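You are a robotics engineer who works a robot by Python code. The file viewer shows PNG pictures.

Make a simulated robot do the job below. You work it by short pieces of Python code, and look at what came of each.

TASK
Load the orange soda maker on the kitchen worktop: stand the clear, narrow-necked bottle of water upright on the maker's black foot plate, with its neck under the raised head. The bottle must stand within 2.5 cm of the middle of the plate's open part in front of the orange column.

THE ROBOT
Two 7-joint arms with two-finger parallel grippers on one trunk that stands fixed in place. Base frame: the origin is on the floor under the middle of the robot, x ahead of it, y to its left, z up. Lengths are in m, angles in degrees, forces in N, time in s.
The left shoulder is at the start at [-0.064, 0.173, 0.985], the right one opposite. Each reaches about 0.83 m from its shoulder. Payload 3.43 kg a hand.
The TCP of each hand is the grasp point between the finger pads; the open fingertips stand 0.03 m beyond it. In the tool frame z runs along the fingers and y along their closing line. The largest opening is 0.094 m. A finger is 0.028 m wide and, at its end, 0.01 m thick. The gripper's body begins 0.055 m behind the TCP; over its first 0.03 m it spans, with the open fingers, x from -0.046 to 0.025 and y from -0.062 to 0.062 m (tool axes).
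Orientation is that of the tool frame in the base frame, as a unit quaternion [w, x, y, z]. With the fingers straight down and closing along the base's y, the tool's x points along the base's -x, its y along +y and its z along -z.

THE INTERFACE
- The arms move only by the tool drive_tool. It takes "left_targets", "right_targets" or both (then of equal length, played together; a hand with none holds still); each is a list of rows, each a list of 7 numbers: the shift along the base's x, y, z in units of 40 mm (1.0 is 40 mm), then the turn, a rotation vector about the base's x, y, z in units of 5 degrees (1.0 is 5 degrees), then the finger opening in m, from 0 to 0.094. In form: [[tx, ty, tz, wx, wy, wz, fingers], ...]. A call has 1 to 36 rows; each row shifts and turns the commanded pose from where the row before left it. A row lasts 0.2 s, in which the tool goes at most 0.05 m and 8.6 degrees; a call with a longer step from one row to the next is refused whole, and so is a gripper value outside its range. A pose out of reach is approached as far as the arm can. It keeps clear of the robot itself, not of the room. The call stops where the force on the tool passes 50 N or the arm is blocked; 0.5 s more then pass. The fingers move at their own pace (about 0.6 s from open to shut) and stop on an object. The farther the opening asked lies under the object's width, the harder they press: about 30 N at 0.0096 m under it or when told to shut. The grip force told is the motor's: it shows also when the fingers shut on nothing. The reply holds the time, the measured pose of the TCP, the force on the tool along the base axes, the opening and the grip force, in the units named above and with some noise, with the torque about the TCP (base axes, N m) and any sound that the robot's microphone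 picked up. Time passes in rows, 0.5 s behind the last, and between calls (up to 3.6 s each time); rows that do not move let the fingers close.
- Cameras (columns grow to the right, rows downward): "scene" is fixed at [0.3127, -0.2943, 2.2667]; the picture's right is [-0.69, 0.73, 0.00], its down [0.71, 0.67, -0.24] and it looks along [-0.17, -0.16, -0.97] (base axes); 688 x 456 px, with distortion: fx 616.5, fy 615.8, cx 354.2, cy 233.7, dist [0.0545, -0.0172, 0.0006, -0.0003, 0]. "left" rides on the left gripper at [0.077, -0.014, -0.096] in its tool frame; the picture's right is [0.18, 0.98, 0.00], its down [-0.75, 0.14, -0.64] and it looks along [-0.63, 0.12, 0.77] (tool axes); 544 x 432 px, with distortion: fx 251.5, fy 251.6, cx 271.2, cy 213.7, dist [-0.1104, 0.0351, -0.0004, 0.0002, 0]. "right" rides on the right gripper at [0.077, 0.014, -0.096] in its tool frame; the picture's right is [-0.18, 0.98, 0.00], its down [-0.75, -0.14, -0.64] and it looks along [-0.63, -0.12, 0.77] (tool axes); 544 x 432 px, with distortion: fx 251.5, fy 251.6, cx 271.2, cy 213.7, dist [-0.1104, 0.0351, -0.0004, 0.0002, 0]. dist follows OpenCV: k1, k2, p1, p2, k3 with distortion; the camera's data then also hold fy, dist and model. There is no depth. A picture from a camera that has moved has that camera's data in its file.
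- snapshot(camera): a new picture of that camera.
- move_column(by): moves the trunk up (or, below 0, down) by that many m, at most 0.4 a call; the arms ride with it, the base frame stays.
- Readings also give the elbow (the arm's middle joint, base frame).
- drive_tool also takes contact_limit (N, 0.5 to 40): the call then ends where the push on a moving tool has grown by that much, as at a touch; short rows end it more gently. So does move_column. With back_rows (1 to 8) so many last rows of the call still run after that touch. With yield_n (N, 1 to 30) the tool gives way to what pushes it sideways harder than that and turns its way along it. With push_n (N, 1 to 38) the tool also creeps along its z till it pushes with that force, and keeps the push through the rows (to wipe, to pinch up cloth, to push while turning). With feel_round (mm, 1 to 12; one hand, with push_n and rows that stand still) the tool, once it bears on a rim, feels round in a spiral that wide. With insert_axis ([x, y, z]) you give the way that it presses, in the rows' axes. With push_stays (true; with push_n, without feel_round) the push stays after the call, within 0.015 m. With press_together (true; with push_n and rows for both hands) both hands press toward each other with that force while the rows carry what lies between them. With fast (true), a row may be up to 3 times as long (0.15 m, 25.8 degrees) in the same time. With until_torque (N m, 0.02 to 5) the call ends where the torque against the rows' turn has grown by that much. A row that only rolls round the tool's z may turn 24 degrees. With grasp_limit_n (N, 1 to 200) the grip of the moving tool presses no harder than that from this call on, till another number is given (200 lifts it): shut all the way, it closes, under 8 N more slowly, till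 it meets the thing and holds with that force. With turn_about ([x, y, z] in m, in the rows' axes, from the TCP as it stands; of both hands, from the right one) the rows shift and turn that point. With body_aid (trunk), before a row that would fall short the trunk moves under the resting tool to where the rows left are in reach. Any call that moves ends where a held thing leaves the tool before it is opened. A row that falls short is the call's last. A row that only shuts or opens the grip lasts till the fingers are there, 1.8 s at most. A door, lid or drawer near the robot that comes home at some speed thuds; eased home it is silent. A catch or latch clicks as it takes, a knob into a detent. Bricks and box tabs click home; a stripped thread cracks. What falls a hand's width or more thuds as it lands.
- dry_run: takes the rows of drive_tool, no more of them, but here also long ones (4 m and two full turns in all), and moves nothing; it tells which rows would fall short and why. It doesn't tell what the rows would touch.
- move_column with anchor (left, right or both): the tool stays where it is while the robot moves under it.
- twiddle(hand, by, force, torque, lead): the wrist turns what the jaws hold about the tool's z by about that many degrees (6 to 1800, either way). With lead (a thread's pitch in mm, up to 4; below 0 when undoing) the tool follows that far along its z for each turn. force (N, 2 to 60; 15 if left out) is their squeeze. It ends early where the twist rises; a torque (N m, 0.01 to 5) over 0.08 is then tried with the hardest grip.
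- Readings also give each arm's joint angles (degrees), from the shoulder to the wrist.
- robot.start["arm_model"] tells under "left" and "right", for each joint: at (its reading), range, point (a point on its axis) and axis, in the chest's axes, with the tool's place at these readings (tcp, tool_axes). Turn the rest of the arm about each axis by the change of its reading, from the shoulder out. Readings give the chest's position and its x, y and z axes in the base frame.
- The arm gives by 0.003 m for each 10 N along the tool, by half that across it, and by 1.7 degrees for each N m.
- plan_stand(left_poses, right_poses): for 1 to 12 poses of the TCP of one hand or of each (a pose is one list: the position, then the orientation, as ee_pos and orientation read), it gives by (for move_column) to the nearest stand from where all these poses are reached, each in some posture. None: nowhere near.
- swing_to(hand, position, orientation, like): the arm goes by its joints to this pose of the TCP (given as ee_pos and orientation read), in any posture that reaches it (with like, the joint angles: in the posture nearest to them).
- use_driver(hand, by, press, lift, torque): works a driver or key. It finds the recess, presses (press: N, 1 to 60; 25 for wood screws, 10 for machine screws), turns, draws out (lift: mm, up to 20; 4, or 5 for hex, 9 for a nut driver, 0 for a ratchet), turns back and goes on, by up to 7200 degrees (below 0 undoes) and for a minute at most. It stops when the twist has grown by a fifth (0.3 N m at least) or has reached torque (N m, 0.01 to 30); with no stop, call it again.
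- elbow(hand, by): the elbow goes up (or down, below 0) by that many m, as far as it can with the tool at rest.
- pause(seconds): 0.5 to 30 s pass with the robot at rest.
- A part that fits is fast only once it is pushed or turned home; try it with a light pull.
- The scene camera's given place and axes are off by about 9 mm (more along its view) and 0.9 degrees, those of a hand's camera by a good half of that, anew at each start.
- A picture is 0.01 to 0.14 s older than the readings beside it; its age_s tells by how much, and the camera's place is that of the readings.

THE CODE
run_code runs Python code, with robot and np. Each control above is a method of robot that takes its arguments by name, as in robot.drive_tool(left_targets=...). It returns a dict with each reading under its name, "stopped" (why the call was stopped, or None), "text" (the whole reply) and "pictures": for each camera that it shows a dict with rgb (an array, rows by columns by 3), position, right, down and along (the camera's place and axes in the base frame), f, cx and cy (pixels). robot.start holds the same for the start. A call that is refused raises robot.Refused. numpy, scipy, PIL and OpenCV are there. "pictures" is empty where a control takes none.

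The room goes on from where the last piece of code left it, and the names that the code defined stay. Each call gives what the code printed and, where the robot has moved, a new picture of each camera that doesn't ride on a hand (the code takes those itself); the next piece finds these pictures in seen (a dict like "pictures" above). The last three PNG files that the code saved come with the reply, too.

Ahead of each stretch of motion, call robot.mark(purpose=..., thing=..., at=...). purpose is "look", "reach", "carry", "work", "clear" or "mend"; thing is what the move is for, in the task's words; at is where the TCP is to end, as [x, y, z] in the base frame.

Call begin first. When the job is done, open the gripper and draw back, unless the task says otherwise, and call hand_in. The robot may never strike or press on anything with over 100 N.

Request:
begin()

```text
The code runs in /workdir/runs/start0.
t: 0.0
left_ee_pos: [0.2959, -0.0262, 1.1397]
left_orientation: [0.0, 0.0, 1.0, 0.001]
left_ft_force: [-0.2, 0.3, 0.0]
left_torque: [-0.01, -0.02, 0.01]
left_grip_width: 0.0939
left_finger_force: 0.1
left_joint angles: [-48.4, 20.6, -1.0, 70.8, -19.9, 97.0, 44.8]
left_elbow: [0.0812, 0.1725, 1.2752]
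right_ee_pos: [0.296, -0.3124, 1.1753]
right_orientation: [0.0, 0.0, 1.0, 0.0]
right_ft_force: [0.0, -0.3, 0.4]
right_torque: [0.02, 0.0, 0.01]
right_grip_width: 0.0938
right_finger_force: 0.0
right_joint angles: [18.5, -0.7, 22.7, 68.6, -20.7, 103.1, -3.7]
right_elbow: [0.0174, -0.2808, 1.2794]
trunk travel left (down, up): [-0.263, 0.073]
chest position: [-0.0942, -0.0004, 0.9898]
chest axes: [[0.9878, 0.0, -0.1558], [0.0, 1.0, 0.0], [0.1558, 0.0, 0.9878]]
at 0 s; pictures: scene
```

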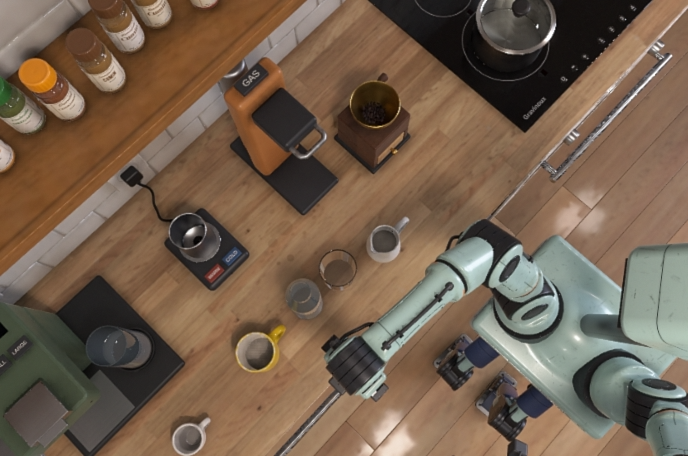

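```python
from PIL import Image
import cv2
print(robot.start.keys())
print(robot.start['arm_model'])
P={}
for c in ['scene','left','right']:
    r=robot.snapshot(camera=c)
    p=r['pictures'][c]; P[c]=p
    print(c,{k:v for k,v in p.items() if k!='rgb'})
    im=Image.fromarray(p['rgb']); im.resize((im.width*2,im.height*2),Image.LANCZOS).save(f'{c}0.png')
```

```text
dict_keys(['stopped', 'text', 't', 'left_ee_pos', 'left_orientation', 'left_ft_force', 'left_torque', 'left_grip_width', 'left_finger_force', 'left_joint angles', 'left_elbow', 'right_ee_pos', 'right_orientation', 'right_ft_force', 'right_torque', 'right_grip_width', 'right_finger_force', 'right_joint angles', 'right_elbow', 'trunk travel left (down, up)', 'chest position', 'chest axes', 'pictures', 'arm_model'])
{'left': {'at': [-48.35, 20.61, -1.0, 70.77, -19.94, 96.96, 44.81], 'range': [[-129.0, 129.0], [-84.0, 118.0], [-147.0, 147.0], [2.0, 147.0], [-164.0, 164.0], [-115.0, 115.0], [-172.0, 172.0]], 'point': [[0.03, 0.1192, -0.1485], [0.03, 0.1734, 0.0], [0.0526, 0.1806, 0.0938], [0.1279, 0.1701, 0.3092], [0.1928, 0.1149, 0.3647], [0.3297, -0.0267, 0.4112], [0.3407, -0.0267, 0.342]], 'axis': [[0.0, 0.3429, 0.9394], [0.7472, 0.6243, -0.2279], [-0.2339, -0.0739, -0.9695], [0.7362, 0.6378, -0.2263], [-0.6766, 0.6995, -0.2298], [0.6961, 0.7095, 0.1102], [-0.1563, 0.0, 0.9877]], 'slides': [False, False, False, False, False, False, False], 'tcp': [0.3618, -0.0267, 0.2087], 'tool_axes': [[-0.9877, -0.0001, -0.1563], [-0.0001, 1.0, 0.0], [0.1563, 0.0, -0.9877]]}, 'right': {'at': [18.52, -0.69, 22.67, 68.62, -20.73, 103.11, -3.72], 'range': [[-129.0, 129.0], [-84.0, 118.0], [-147.0, 147.0], [2.0, 147.0], [-164.0, 164.0], [-115.0, 115.0], [-172.0, 172.0]], 'point': [[0.03, -0.1192, -0.1485], [0.03, -0.1734, 0.0],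 [0.0289, -0.2063, 0.091], [0.0617, -0.2805, 0.3045], [0.1364, -0.2987, 0.3709], [0.3235, -0.3116, 0.447], [0.3345, -0.3116, 0.3779]], 'axis': [[0.0, 0.3429, -0.9394], [0.3177, 0.8907, 0.3251], [-0.0115, -0.3393, 0.9406], [-0.0724, 0.9385, 0.3376], [0.9245, -0.0639, 0.3759], [0.0648, 0.9978, 0.0103], [0.1562, 0.0001, -0.9877]], 'slides': [False, False, False, False, False, False, False], 'tcp': [0.3556, -0.3116, 0.2445], 'tool_axes': [[-0.9877, 0.0007, -0.1562], [0.0007, 1.0, 0.0002], [0.1562, 0.0001, -0.9877]]}}
scene {'position': array([ 0.3127, -0.2943,  2.2667]), 'right': array([-0.6869,  0.7267,  0.    ]), 'down': array([ 0.7063,  0.6676, -0.2353]), 'along': array([-0.171 , -0.1616, -0.9719]), 'f': 616.5, 'cx': 354.2, 'cy': 233.7, 'fy': 615.8, 'dist': array([ 0.0545, -0.0172,  0.0006, -0.0003,  0.    ]), 'model': 'radial', 'age_s': 0.078}
left {'position': array([ 0.219 , -0.0399,  1.235 ]), 'right': array([-1.846e-01,  9.828e-01,  2.000e-04]), 'down': array([0.754 , 0.1414, 0.6416]), 'along': array([ 0.6305,  0.1186, -0.7671]), 'f': 251.5, 'cx': 271.2, 'cy': 213.7, 'fy': 251.6, 'dist': array([-0.1104,  0.0351, -0.0004,  0.0002,  0.    ]), 'model': 'radial', 'age_s': 0.043}
right {'position': array([ 0.2189, -0.2964,  1.271 ]), 'right': array([ 1.863e-01,  9.825e-01, -5.000e-04]), 'down': array([ 0.7536, -0.1424,  0.6417]), 'along': array([ 0.6304, -0.1199, -0.767 ]), 'f': 251.5, 'cx': 271.2, 'cy': 213.7, 'fy': 251.6, 'dist': array([-0.1104,  0.0351, -0.0004,  0.0002,  0.    ]), 'model': 'radial', 'age_s': 0.049}
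at 0 s; pictures: scene0.png, left0.png, right0.png
```

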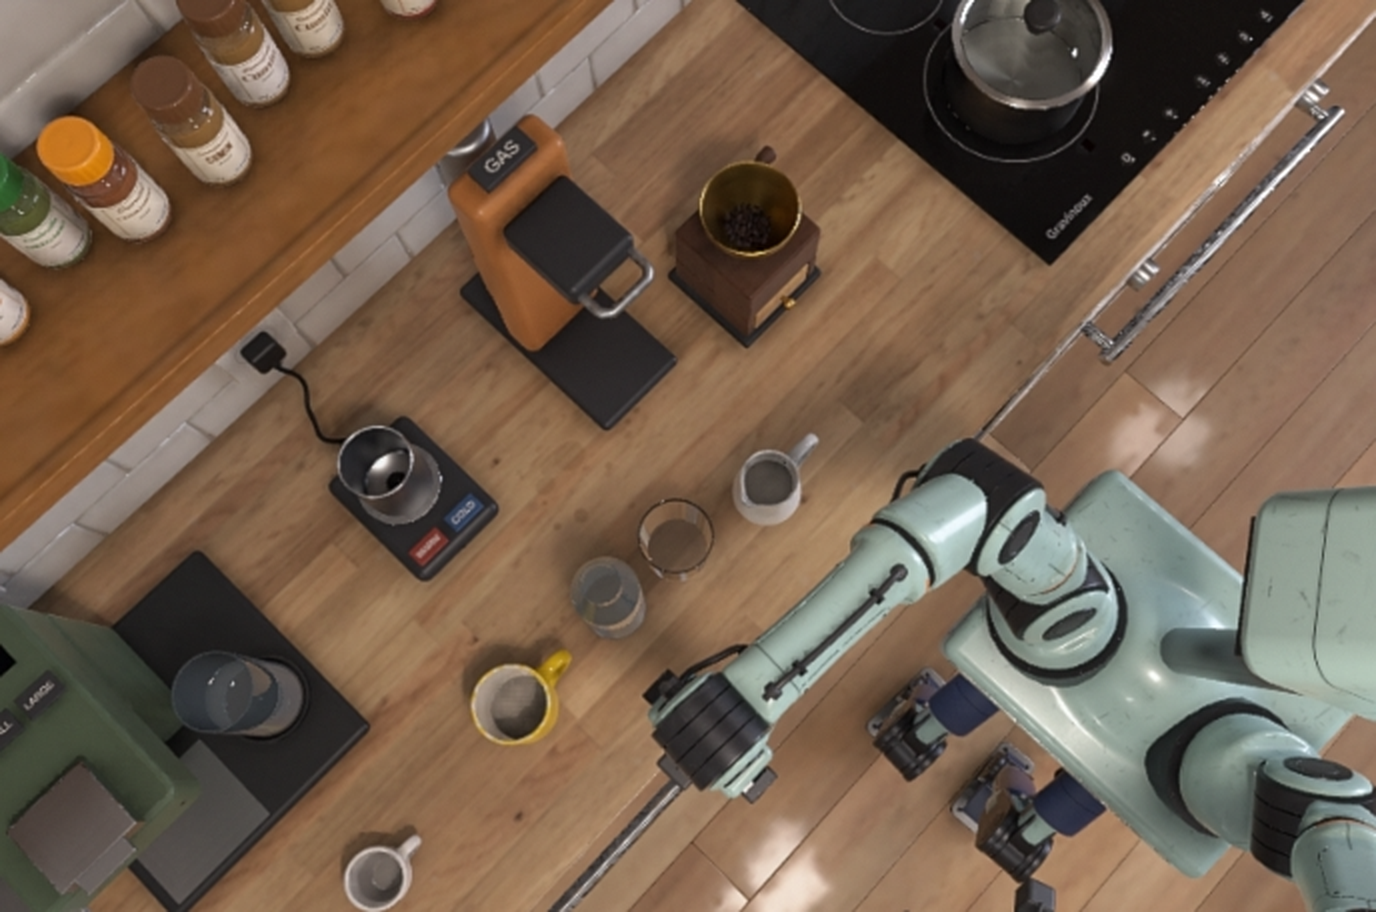

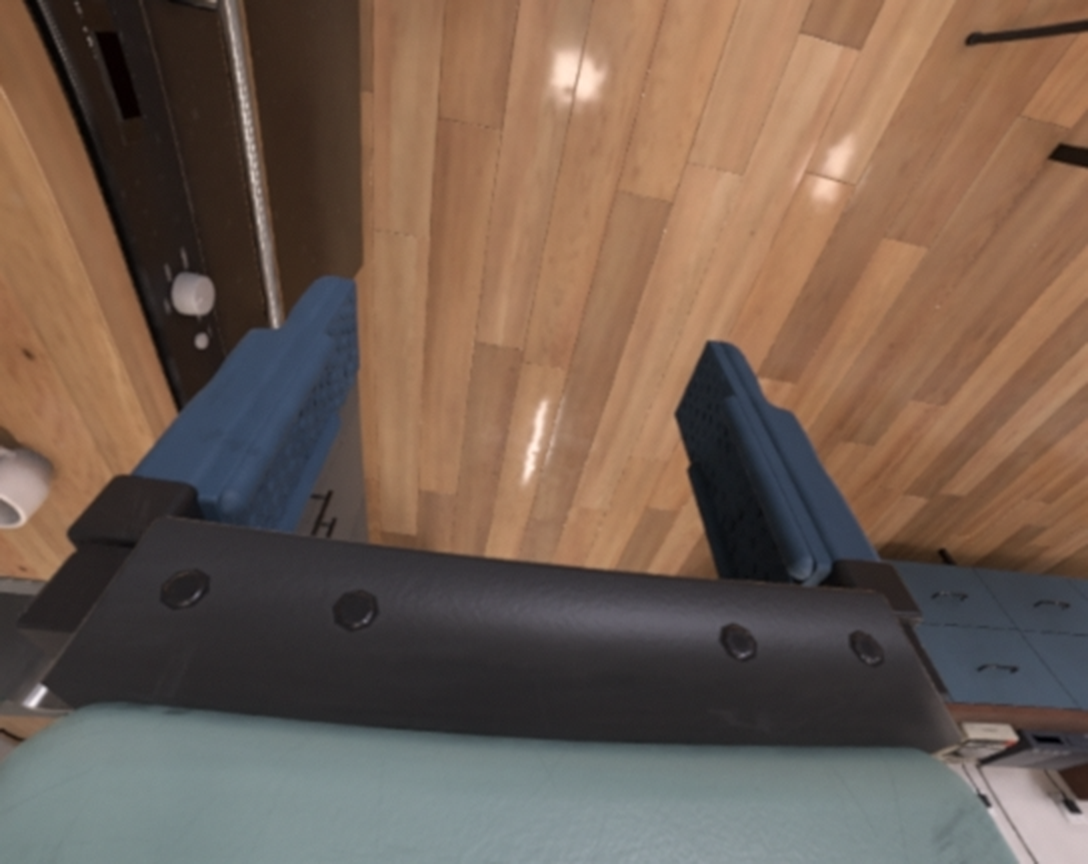

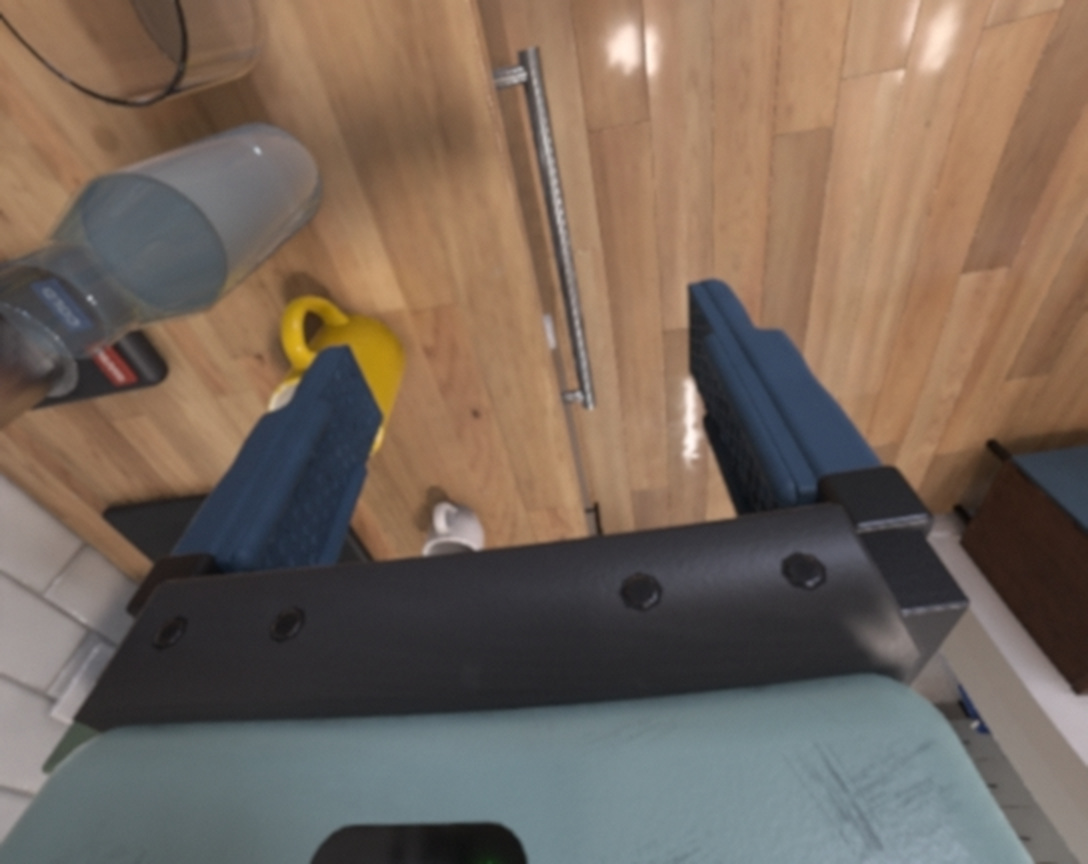

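```python
def ray(p,u,v):
    K=np.array([[p['f'],0,p['cx']],[0,p['fy'],p['cy']],[0,0,1]])
    x,y=cv2.undistortPointsIter(np.array([[[u,v]]],float),K,np.array(p['dist']),None,None,(3,100,1e-9))[0,0]
    d=p['along']+x*p['right']+y*p['down']
    return np.array(p['position']),d/np.linalg.norm(d)
def onz(p,u,v,z):
    o,d=ray(p,u,v); return o+d*(z-o[2])/d[2]
def proj(p,X):
    X=np.atleast_2d(X)-p['position']
    c=np.stack([X@p['right'],X@p['down'],X@p['along']],1)
    K=np.array([[p['f'],0,p['cx']],[0,p['fy'],p['cy']],[0,0,1]])
    return cv2.projectPoints(c,np.zeros(3),np.zeros(3),K,np.array(p['dist']))[0][:,0]
def tri(obs):
    A=np.zeros((3,3));b=np.zeros(3);rs=[]
    for p,u,v in obs:
        o,d=ray(p,u,v);M=np.eye(3)-np.outer(d,d);A+=M;b+=M@o;rs.append((o,M))
    X=np.linalg.solve(A,b)
    return X,[float(np.linalg.norm(M@(X-o))) for o,M in rs]
def avg(c,n=6):
    ps=[robot.snapshot(camera=c)['pictures'][c] for i in range(n)]
    p=dict(ps[-1]); p['rgb']=np.mean([q['rgb'] for q in ps],0).astype(np.uint8); return p
def crop(p,box,s,name,grid=20,pts=None):
    rgb=p['rgb'] if isinstance(p,dict) else p
    x0,y0,x1,y1=box
    im=cv2.resize(rgb[y0:y1,x0:x1],None,fx=s,fy=s,interpolation=cv2.INTER_CUBIC)
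    im=np.ascontiguousarray(im)
    for x in range((x0//grid+1)*grid,x1,grid):
        X=int((x-x0+.5)*s); cv2.line(im,(X,0),(X,10),(255,255,0),1); cv2.putText(im,str(x),(X-12,24),0,0.4,(255,255,0),1)
    for y in range((y0//grid+1)*grid,y1,grid):
        Y=int((y-y0+.5)*s); cv2.line(im,(0,Y),(10,Y),(255,255,0),1); cv2.putText(im,str(y),(12,Y+4),0,0.4,(255,255,0),1)
    if pts is not None:
        for u,v in pts: 
            if abs(u)<5000 and abs(v)<5000: cv2.circle(im,(int((u-x0+.5)*s),int((v-y0+.5)*s)),1,(0,255,0),-1)
    Image.fromarray(im).save(name)
S0=avg('scene');R0=avg('right')
crop(S0,(210,40,360,230),6,'a.png',10)
crop(S0,(225,210,420,385),6,'b.png',10)
crop(R0,(0,0,300,290),4,'c.png')
```

```text
at 0 s; pictures: a.png, b.png, c.png
```

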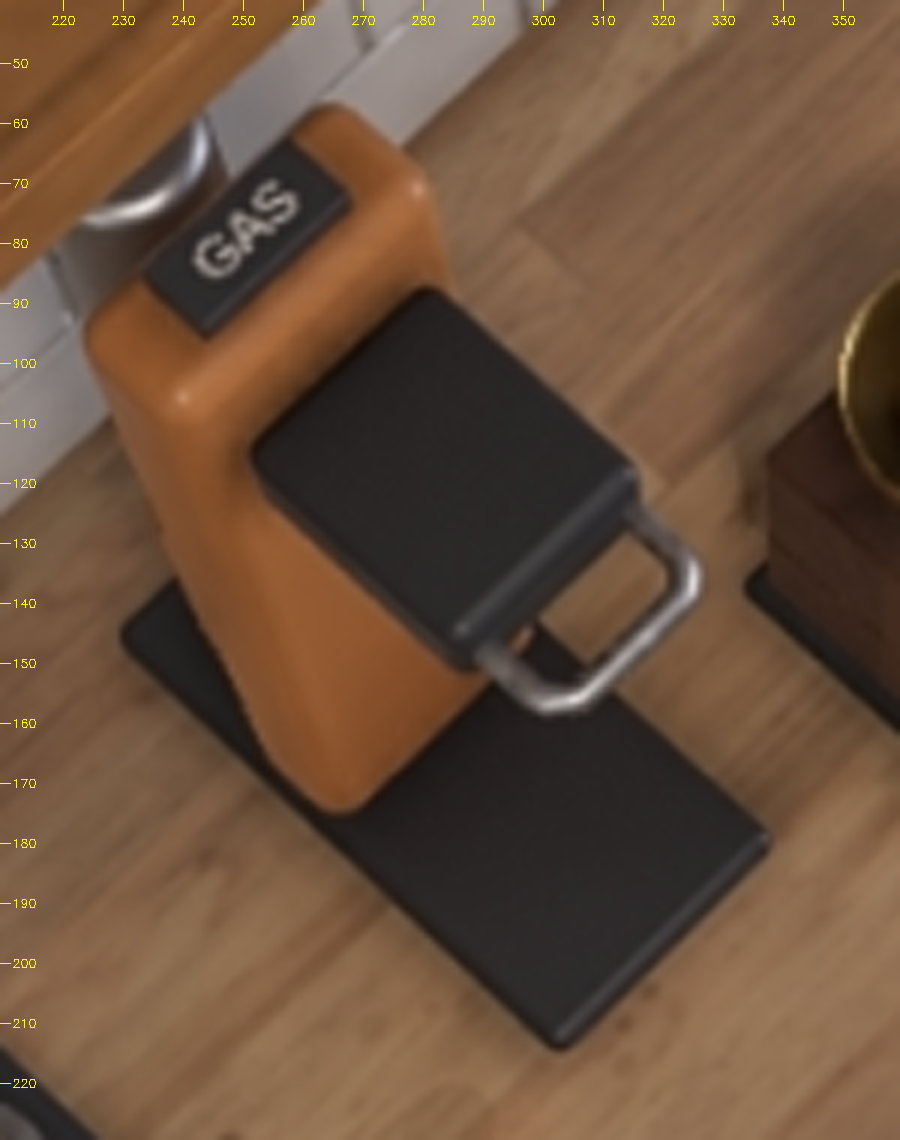

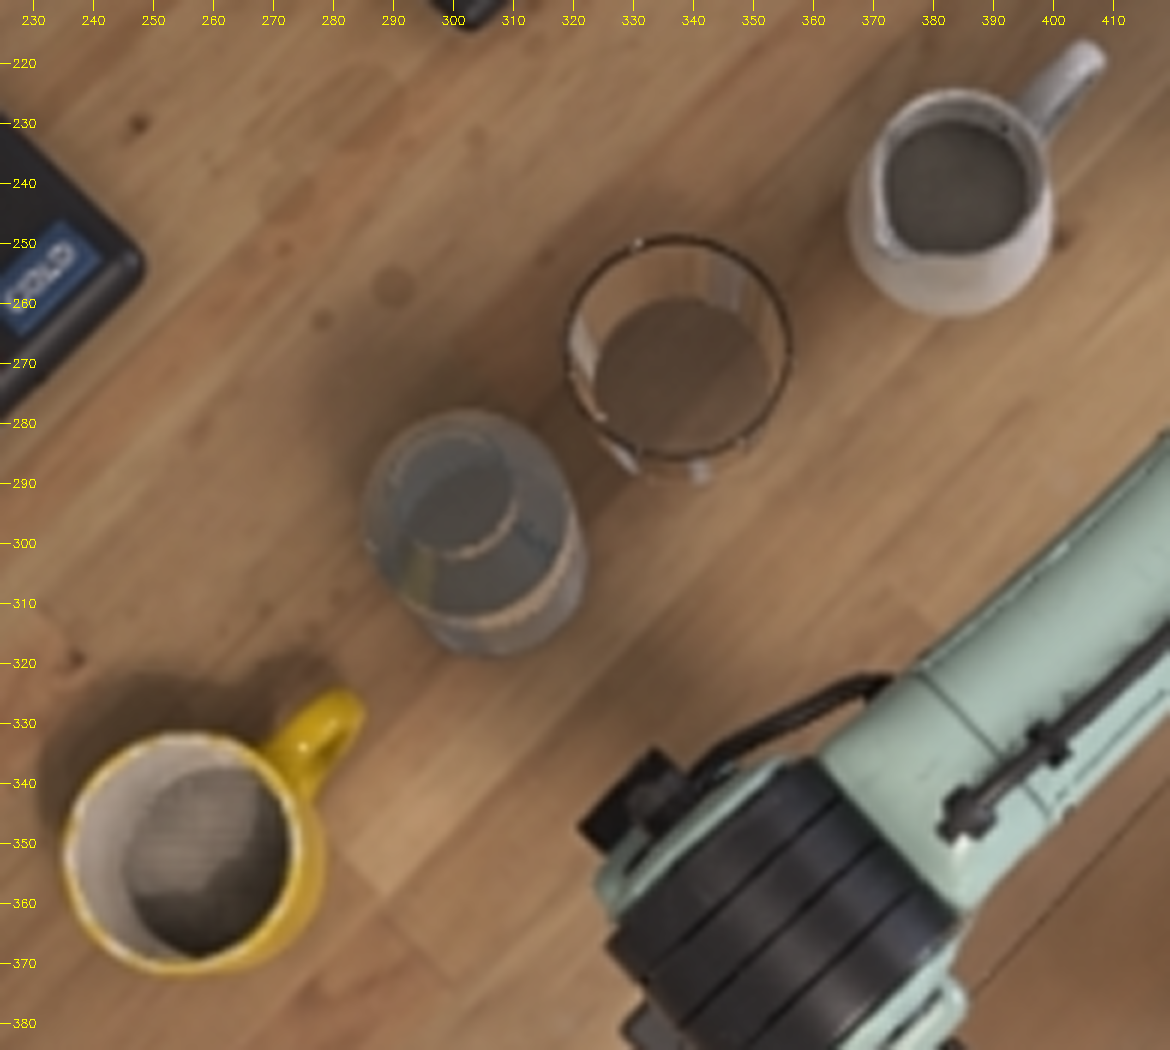

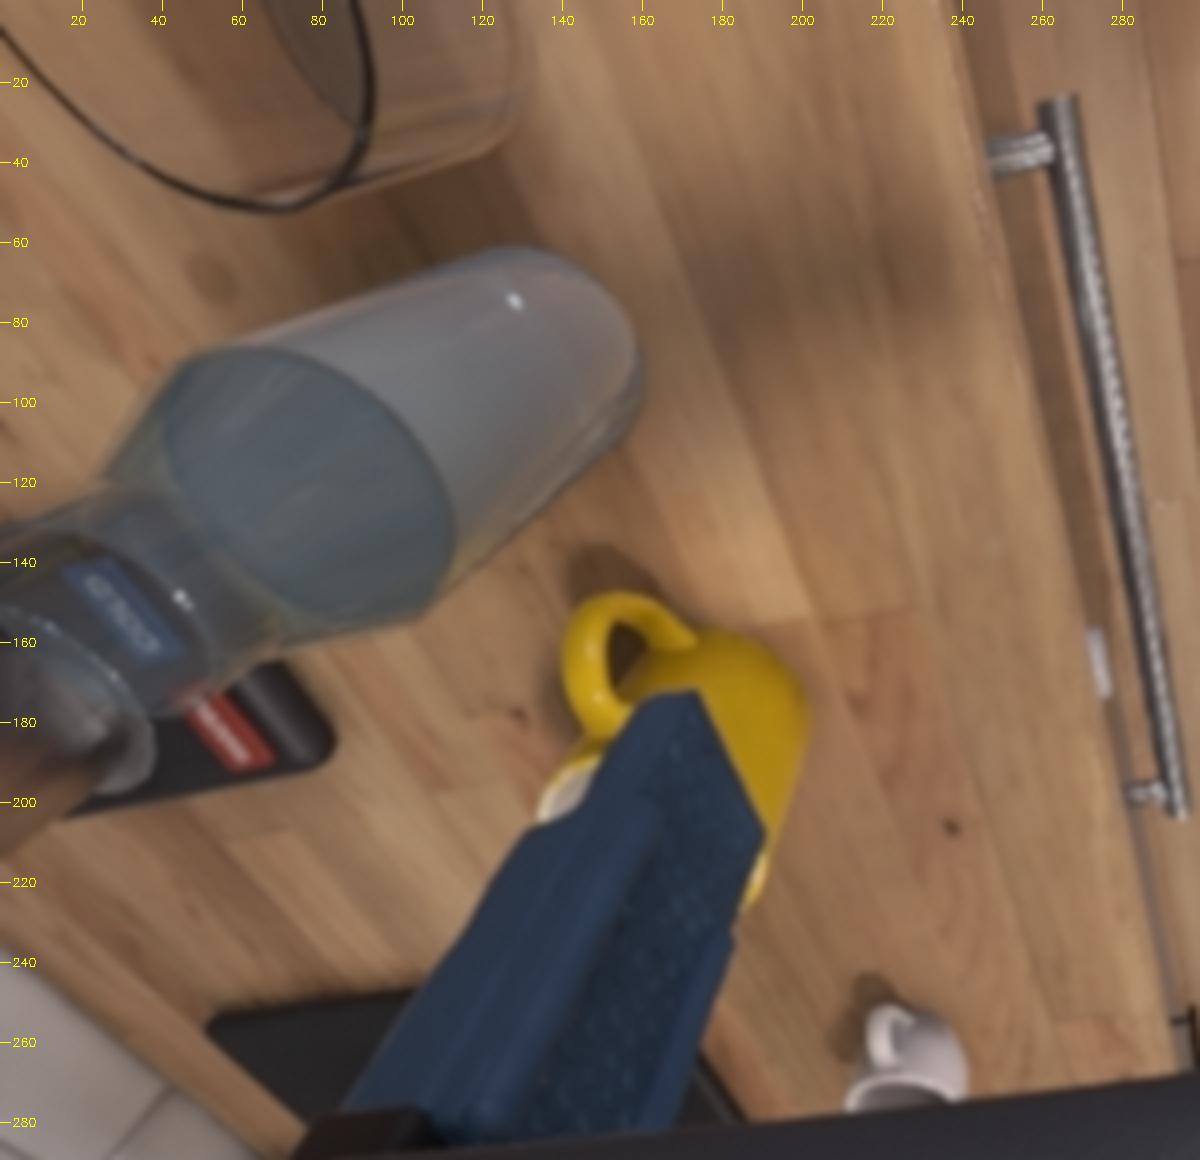

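```python
L0=avg('left')
for s,r in [((237.3,319.5),(129,178)),((259.2,408),(237.3,206.3)),((290,257),(52,69)),((232,255.5),(30.5,152)),((214,273),(56,181)),((306.5,303),(132,90)),((302.5,296),(76,120))]:
    print(s,r,tri([(S0,*s),(R0,*r)]))
print(tri([(S0,259.2,408),(R0,237.3,206.3),(L0,14,176.5)]))
print(tri([(R0,237.3,206.3),(L0,14,176.5)]))
crop(S0,(150,180,420,456),4,'a.png',20)
```

```text
(237.3, 319.5) (129, 178) (array([ 0.38794759, -0.57191492,  0.91851158]), [0.001370490725437753, 0.001370490725437502])
(259.2, 408) (237.3, 206.3) (array([ 0.4852207 , -0.4073911 ,  0.91306483]), [0.002289412888306505, 0.0022894128883066554])
(290, 257) (52, 69) (array([ 0.21292075, -0.58499024,  0.92167168]), [9.503493680956056e-05, 9.503493680952896e-05])
(232, 255.5) (30.5, 152) (array([ 0.29897895, -0.67205298,  0.9524274 ]), [1.2242897395101867e-05, 1.2242897395025056e-05])
(214, 273) (56, 181) (array([ 0.35204577, -0.67326986,  0.94954349]), [0.0001952935843851014, 0.00019529358438495062])
(306.5, 303) (132, 90) (array([ 0.25988014, -0.48514787,  0.93556907]), [0.001532239877135219, 0.0015322398771351988])
(302.5, 296) (76, 120) (array([ 0.25872456, -0.48422955,  1.0520125 ]), [0.0027382389440010146, 0.0027382389440009074])
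(array([ 0.48374908, -0.40754151,  0.91474173]), [0.003188523092494457, 0.0015728747747252674, 0.0017797283494526614])
(array([ 0.48303655, -0.40911458,  0.91431491]), [0.00039775668037248034, 0.00039775668037253536])
at 0 s; pictures: a.png
```

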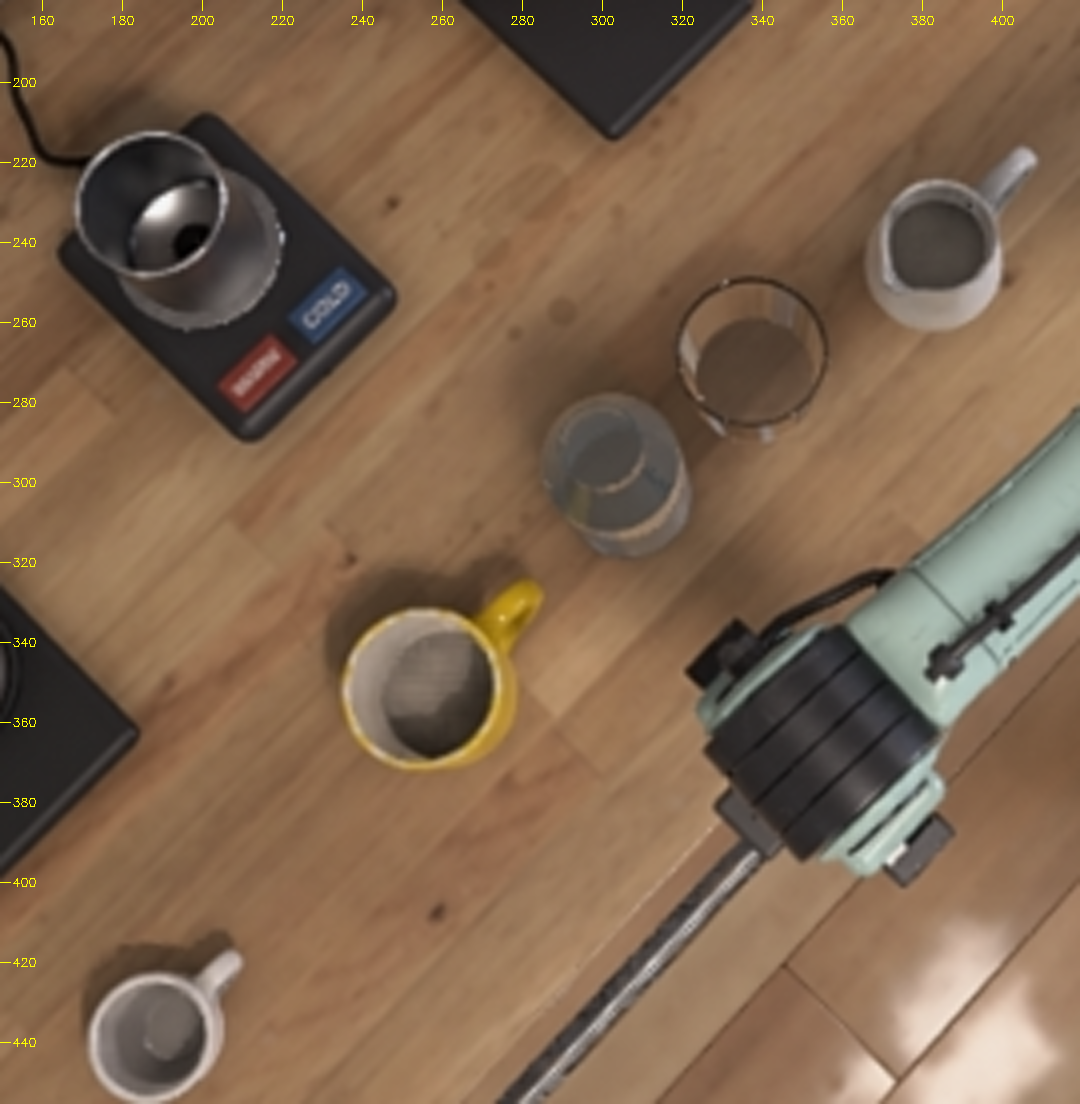

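```python
np.set_printoptions(precision=4,suppress=True)
ZT=0.918
for n,uv,z in [('plate FL',(302.5,214.5),ZT+.008),('plate FR',(338.5,180),ZT+.008),('plate BL',(229,145),ZT+.008),('col FL',(266,177),ZT+.012),('col front',(285,160.5),ZT+.012),('col FR',(299,146),ZT+.012),
  ('glass base',(338.3,273.5),ZT+.01),('jug base',(383,245),ZT+.02),('mug base',(261,352),ZT),('mug handle',(283,326),ZT+.06),('edge',(490,218),ZT),('edge',(277,440),ZT),('edge',(660,35),ZT),
  ('frother',(249,254),ZT+.02),('frother',(211,290),ZT+.02),('frother',(201,207),ZT+.02),('grinder',(334,137),ZT),('grinder',(374,173),ZT),('grinder',(411,136),ZT)]:
    print(n,onz(S0,*uv,z))
for z in np.arange(1.15,1.40,0.025):
    print(round(z,3),'coltop',onz(S0,239.5,108,z)[:2],onz(S0,281,69.5,z)[:2],'head',onz(S0,250.5,115,z)[:2],onz(S0,280.5,86.5,z)[:2],onz(S0,286,146,z)[:2],onz(S0,315,118,z)[:2],'handle',onz(S0,315.5,146,z)[:2])
def circ(c,r,z,n=60):
    t=np.linspace(0,2*np.pi,n,endpoint=False); return np.stack([c[0]+r*np.cos(t),c[1]+r*np.sin(t),np.full(n,z)],1)
B=(0.259,-0.485)
pts=np.vstack([circ(B,.035,ZT+.005),circ(B,.036,1.05),circ(B,.02,1.10),circ(B,.02,1.14),circ((0.176,-0.49),.038,1.02),circ((0.176,-0.49),.035,ZT)])
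crop(R0,(0,0,300,290),4,'c.png',pts=proj(R0,pts))
crop(S0,(225,210,420,385),6,'b.png',10,pts=proj(S0,pts))
```

```text
plate FL [ 0.1244 -0.6325  0.926 ]
plate FR [ 0.0096 -0.6301  0.926 ]
plate BL [ 0.1221 -0.8725  0.926 ]
col FL [ 0.1188 -0.754   0.93  ]
col front [ 0.0608 -0.7507  0.93  ]
col FR [ 0.0135 -0.7523  0.93  ]
glass base [ 0.1667 -0.4804  0.928 ]
jug base [ 0.0539 -0.4514  0.938 ]
mug base [ 0.4024 -0.4843  0.918 ]
mug handle [ 0.3303 -0.4805  0.978 ]
edge [-0.1619 -0.3207  0.918 ]
edge [ 0.5044 -0.3327  0.918 ]
edge [-0.7862 -0.3227  0.918 ]
frother [ 0.271  -0.6516  0.938 ]
frother [ 0.3826 -0.6541  0.938 ]
frother [ 0.2692 -0.8061  0.938 ]
grinder [-0.0614 -0.7128  0.918 ]
grinder [-0.0607 -0.5844  0.918 ]
grinder [-0.1867 -0.5836  0.918 ]
1.15 coltop [ 0.0863 -0.8164] [-0.0279 -0.8159] head [ 0.0818 -0.7904] [-0.0012 -0.7908] [ 0.08   -0.6951] [-0.0001 -0.695 ] handle [ 0.0409 -0.6538]
1.175 coltop [ 0.0913 -0.8047] [-0.0203 -0.8042] head [ 0.087  -0.7793] [ 0.0058 -0.7797] [ 0.0852 -0.6861] [ 0.0069 -0.686 ] handle [ 0.047  -0.6458]
1.2 coltop [ 0.0964 -0.793 ] [-0.0126 -0.7926] head [ 0.0922 -0.7682] [ 0.0128 -0.7686] [ 0.0904 -0.6771] [ 0.0139 -0.6771] handle [ 0.0531 -0.6377]
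1.225 coltop [ 0.1015 -0.7813] [-0.005  -0.7809] head [ 0.0973 -0.7571] [ 0.0199 -0.7575] [ 0.0956 -0.6681] [ 0.0209 -0.6681] handle [ 0.0591 -0.6297]
1.25 coltop [ 0.1066 -0.7697] [ 0.0026 -0.7692] head [ 0.1025 -0.746 ] [ 0.0269 -0.7463] [ 0.1008 -0.6592] [ 0.0279 -0.6591] handle [ 0.0652 -0.6216]
1.275 coltop [ 0.1116 -0.758 ] [ 0.0102 -0.7575] head [ 0.1077 -0.7349] [ 0.0339 -0.7352] [ 0.106  -0.6502] [ 0.0349 -0.6502] handle [ 0.0713 -0.6136]
1.3 coltop [ 0.1167 -0.7463] [ 0.0179 -0.7459] head [ 0.1129 -0.7238] [ 0.041  -0.7241] [ 0.1112 -0.6412] [ 0.0419 -0.6412] handle [ 0.0774 -0.6055]
1.325 coltop [ 0.1218 -0.7346] [ 0.0255 -0.7342] head [ 0.118  -0.7127] [ 0.048 -0.713] [ 0.1164 -0.6323] [ 0.0489 -0.6322] handle [ 0.0835 -0.5975]
1.35 coltop [ 0.1268 -0.7229] [ 0.0331 -0.7225] head [ 0.1232 -0.7016] [ 0.055  -0.7019] [ 0.1217 -0.6233] [ 0.0559 -0.6232] handle [ 0.0896 -0.5894]
1.375 coltop [ 0.1319 -0.7112] [ 0.0407 -0.7108] head [ 0.1284 -0.6905] [ 0.062  -0.6908] [ 0.1269 -0.6143] [ 0.0629 -0.6143] handle [ 0.0957 -0.5814]
at 0 s; pictures: c.png, b.png
```

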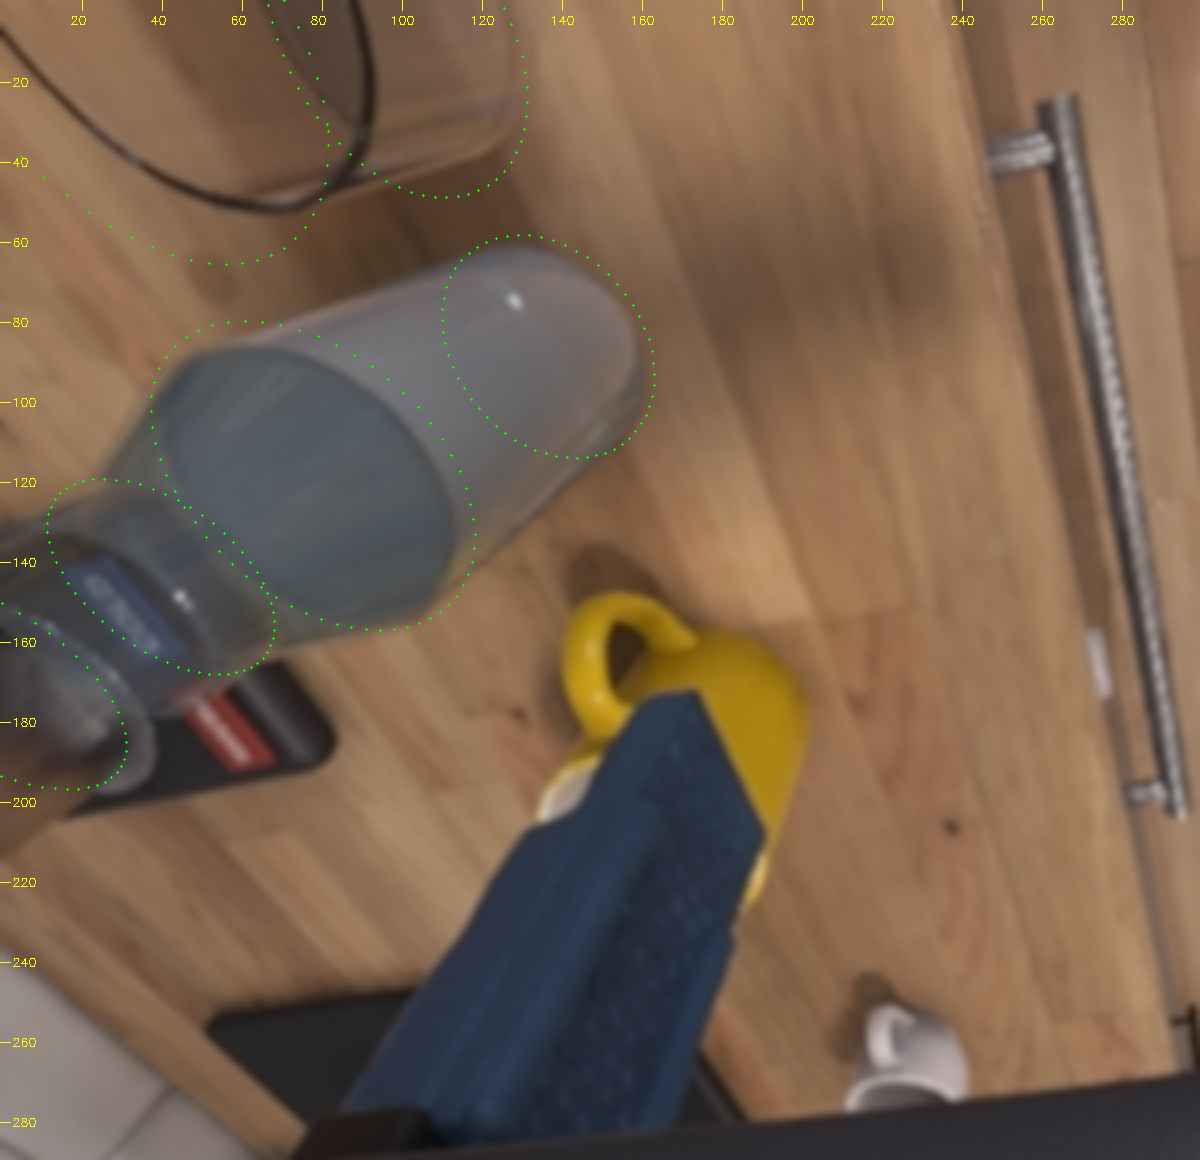

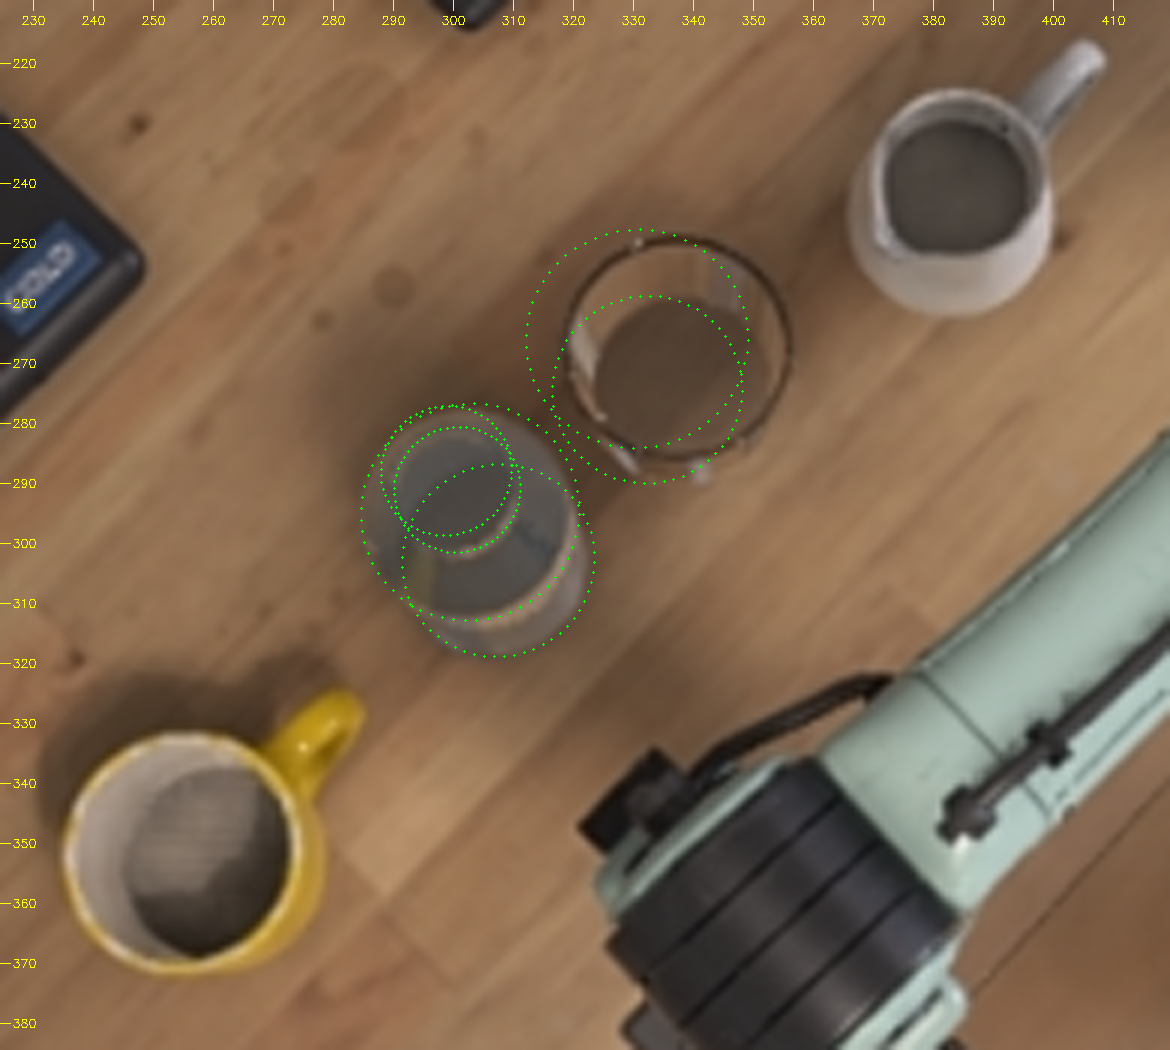

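```python
from scipy.spatial.transform import Rotation as Rot, Slerp
from scipy.optimize import least_squares
def fitcirc(obs,x0):
    def res(x):
        return [np.linalg.norm(onz(p,u,v,x[2])[:2]-x[:2])-x[3] for p,u,v in obs]
    r=least_squares(res,x0); return r.x,np.abs(r.fun).max()
glass=[(R0,*q) for q in [(0,7.5),(15,25),(35,40),(55,50),(70,51.5),(82,47.5),(90,35),(91.5,20),(88,2)]]+[(S0,*q) for q in [(337.5,249.2),(356.2,267),(337.5,286),(319,267.5)]]
print('glass',fitcirc(glass,[.166,-.48,1.01,.038]))
water=[(R0,*q) for q in [(40,105),(46,91),(62,86),(80,90.5),(100,105),(112.5,130),(108,147),(92,153.5),(70,146),(50,128)]]+[(S0,*q) for q in [(303,312.5),(319,296.5),(314.5,307.7),(293,309)]]
print('water',fitcirc(water,[.259,-.485,1.05,.033]))
def Rtool(az,pitch):
    a,p=np.radians([az,pitch])
    z=np.array([np.cos(a)*np.cos(p),np.sin(a)*np.cos(p),-np.sin(p)])
    x=np.array([np.cos(a)*np.sin(p),np.sin(a)*np.sin(p),np.cos(p)])
    return Rot.from_matrix(np.stack([x,np.cross(z,x),z],1))
def q2R(q): return Rot.from_quat([q[1],q[2],q[3],q[0]])
def R2q(R): q=R.as_quat(); return [q[3],q[0],q[1],q[2]]
def mkrows(p0,R0_,ps,Rs,gs):
    rows=[];p=np.array(p0);R=R0_
    for a,b,g in zip(ps,Rs,gs):
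        rows.append([float(v) for v in [*((np.array(a)-p)/.04),*(np.degrees((b*R.inv()).as_rotvec())/5),g]]);p=np.array(a);R=b
    return rows
st=robot.start
p0=np.array(st['right_ee_pos']);Rs0=q2R(st['right_orientation'])
Rg=Rtool(-90,20)
rows=mkrows(p0,Rs0,[(.259,-.385,1.13),(.259,-.485,1.04),(.25,-.52,1.08),(.1,-.6,1.07),(.067,-.691,1.055),(.067,-.58,1.10)],[Rg]*6,[.094]*6)
d=robot.dry_run(right_targets=rows);print(d)
M=st['arm_model']['right']
def fk(q,st=st):
    Rr=np.eye(3);t=np.zeros(3);pts=[]
    for i in range(7):
        a=np.array(M['axis'][i]);c=np.array(M['point'][i]);pts.append(Rr@c+t)
        Ri=Rot.from_rotvec(a/np.linalg.norm(a)*np.radians(q[i]-M['at'][i])).as_matrix()
        t=t+Rr@(c-Ri@c);Rr=Rr@Ri
    C=np.array(st['chest axes']).T;cp=np.array(st['chest position'])
    return C@(Rr@np.array(M['tcp'])+t)+cp,Rot.from_matrix(C@Rr@np.array(M['tool_axes']).T),[C@p+cp for p in pts]
print(fk(M['at'])[0],R2q(fk(M['at'])[1]))
lo,hi=np.array(M['range']).T
def ik(p,R,q0):
    def res(q):
        a,b,_=fk(q);return np.r_[(a-p)*1000,np.degrees((b*R.inv()).as_rotvec())*5,(q-q0)*.03]
    r=least_squares(res,np.clip(q0,lo+.1,hi-.1),bounds=(lo,hi));return r.x,np.abs(r.fun[:6]).max()
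q=np.array(M['at']);sl=Slerp([0,1],Rot.concatenate([Rs0,Rg]))
for s in np.linspace(.1,1,10):
    q,e=ik(p0+(np.array([.259,-.385,1.13])-p0)*s,sl(s),q);print(q.round(0),round(e,2),fk(q)[2][3],fk(q)[2][5])
for p in [(.259,-.485,1.04),(.25,-.52,1.08),(.18,-.58,1.08),(.1,-.6,1.07),(.067,-.691,1.055),(.067,-.58,1.10)]:
    q,e=ik(np.array(p),Rg,q);print(p,q.round(0),round(e,2),fk(q)[2][3],fk(q)[2][5])
```

```text
glass (array([ 0.1678, -0.4783,  1.0137,  0.0382]), np.float64(0.0009871969158933014))
water (array([ 0.259 , -0.4825,  1.0539,  0.0316]), np.float64(0.0022212880337136656))
{'stopped': None, 'text': 'every row is in reach', 'every row is in reach': '', 'pictures': {}}
[ 0.2952 -0.312   1.1759] [np.float64(0.00020535152917806047), np.float64(0.00035565680449297987), np.float64(0.9999999145591467), np.float64(4.7124156055966873e-05)]
[ 17.   2.  24.  68. -28. 108. -10.] 0.0 [ 0.0273 -0.2825  1.2766] [ 0.3102 -0.299   1.374 ]
[ 15.   3.  25.  69. -36. 111. -17.] 0.0 [ 0.0354 -0.2824  1.2739] [ 0.3213 -0.2837  1.364 ]
[ 14.   4.  26.  72. -43. 112. -23.] 0.0 [ 0.0394 -0.2816  1.2728] [ 0.3285 -0.2674  1.3506]
[ 13.   4.  27.  76. -49. 113. -30.] 0.0 [ 0.0396 -0.2805  1.2732] [ 0.3315 -0.2509  1.3341]
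[ 13.   4.  27.  81. -55. 112. -36.] 0.0 [ 0.0364 -0.2794  1.2747] [ 0.3301 -0.235   1.315 ]
[ 12.   3.  27.  87. -61. 111. -42.] 0.0 [ 0.0305 -0.2781  1.2772] [ 0.3241 -0.2207  1.2937]
[ 12.   1.  27.  94. -67. 109. -47.] 0.0 [ 0.022  -0.2767  1.2803] [ 0.3137 -0.2086  1.2709]
[ 13.  -1.  27. 101. -73. 106. -52.] 0.0 [ 0.0114 -0.275   1.2838] [ 0.2991 -0.1994  1.2473]
[ 13.  -3.  26. 109. -78. 102. -57.] 0.0 [-0.0013 -0.2729  1.2874] [ 0.2806 -0.1939  1.2235]
[ 14.  -6.  26. 116. -85.  97. -61.] 0.0 [-0.0159 -0.2702  1.291 ] [ 0.2589 -0.1923  1.2002]
(0.259, -0.485, 1.04) [ 24.  -1.  14. 121. -97.  79. -51.] 0.01 [ 0.0114 -0.2879  1.2791] [ 0.2589 -0.2923  1.1102]
(0.25, -0.52, 1.08) [ 26.  -6.  11. 117. -96.  73. -60.] 0.0 [-0.0123 -0.2798  1.2872] [ 0.2499 -0.3273  1.1502]
(0.18, -0.58, 1.08) [  32.  -14.    1.  122. -102.   57.  -60.] 0.01 [-0.0504 -0.2634  1.2965] [ 0.1799 -0.3873  1.1502]
(0.1, -0.6, 1.07) [  35.  -21.  -10.  130. -113.   47.  -54.] 0.01 [-0.0885 -0.2395  1.3018] [ 0.0999 -0.4074  1.1402]
(0.067, -0.691, 1.055) [  39.  -11.  -24.  119. -128.   32.  -43.] 0.01 [-0.0482 -0.2776  1.292 ] [ 0.067  -0.4983  1.1252]
(0.067, -0.58, 1.1) [  41.  -31.   -7.  133. -108.   43.  -62.] 0.01 [-0.1205 -0.1955  1.3039] [ 0.0669 -0.3874  1.1701]
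at 0 s; pictures: scene
```

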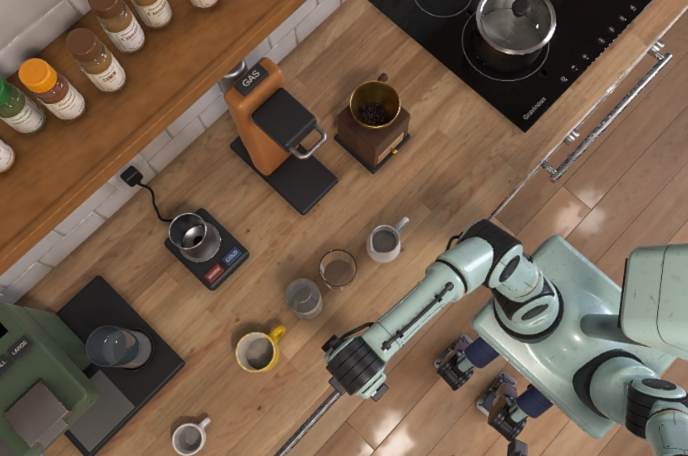

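```python
Rg=Rtool(-90,18)
pre=np.array([.259,-.378,1.125])
n=20
t=np.arange(1,n+1)/n
def ease(n,a=.25):
    u=(np.arange(n)+.5)/n; v=np.minimum(1,np.minimum(u,1-u)/a); return np.cumsum(v)/v.sum()
s=ease(n)
sl=Slerp([0,1],Rot.concatenate([Rs0,Rg]))
rows=mkrows(p0,Rs0,[p0+(pre-p0)*k for k in s],[sl(min(k,1)) for k in s],[.094]*n)
print(np.linalg.norm(np.array(rows)[:,3:6],axis=1).max()*5)
d=robot.dry_run(right_targets=rows);print(d['text'])
if 'every row is in reach' in d['text']:
    robot.mark(purpose='reach',thing='clear narrow-necked bottle of water',at=[.259,-.484,1.04])
    r=robot.drive_tool(right_targets=rows);print(r['text'])
    cmd=pre.copy()
    R1=avg('right');crop(R1,(0,0,544,432),2,'a.png',40)
    print({k:v for k,v in R1.items() if k!='rgb'})
```

```text
7.347453453726006
every row is in reach
t: 4.5
left_ee_pos: [0.2959, -0.0262, 1.1397]
left_orientation: [0.0, 0.0, 1.0, 0.001]
left_ft_force: [0.1, -0.7, -0.1]
left_torque: [0.0, -0.03, -0.03]
left_grip_width: 0.0939
left_finger_force: 0.0
left_joint angles: [-48.4, 20.6, -1.0, 70.8, -19.9, 97.0, 44.8]
left_elbow: [0.0812, 0.1725, 1.2752]
right_ee_pos: [0.2597, -0.3791, 1.1238]
right_orientation: [-0.417, -0.571, 0.572, -0.416]
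right_ft_force: [0.2, -0.7, 0.9]
right_torque: [-0.05, -0.05, 0.01]
right_grip_width: 0.0938
right_finger_force: 0.1
right_joint angles: [12.0, -4.7, 25.4, 117.7, -86.0, 99.9, -58.1]
right_elbow: [-0.0066, -0.2709, 1.2891]
right joints allow a turn about the tool's z of: [230.0, -110.0]
trunk travel left (down, up): [-0.263, 0.073]
chest position: [-0.0942, -0.0004, 0.9898]
chest axes: [[0.9878, 0.0, -0.1559], [0.0, 1.0, 0.0], [0.1559, 0.0, 0.9878]]
{'position': array([ 0.2455, -0.3106,  1.2254]), 'right': array([-0.9824,  0.0602, -0.177 ]), 'down': array([ 0.1452,  0.8426, -0.5187]), 'along': array([ 0.1179, -0.5352, -0.8365]), 'f': 251.5, 'cx': 271.2, 'cy': 213.7, 'fy': 251.6, 'dist': array([-0.1104,  0.0351, -0.0004,  0.0002,  0.    ]), 'model': 'radial', 'age_s': 0.03}
at 4 s; pictures: scene, a.png
```

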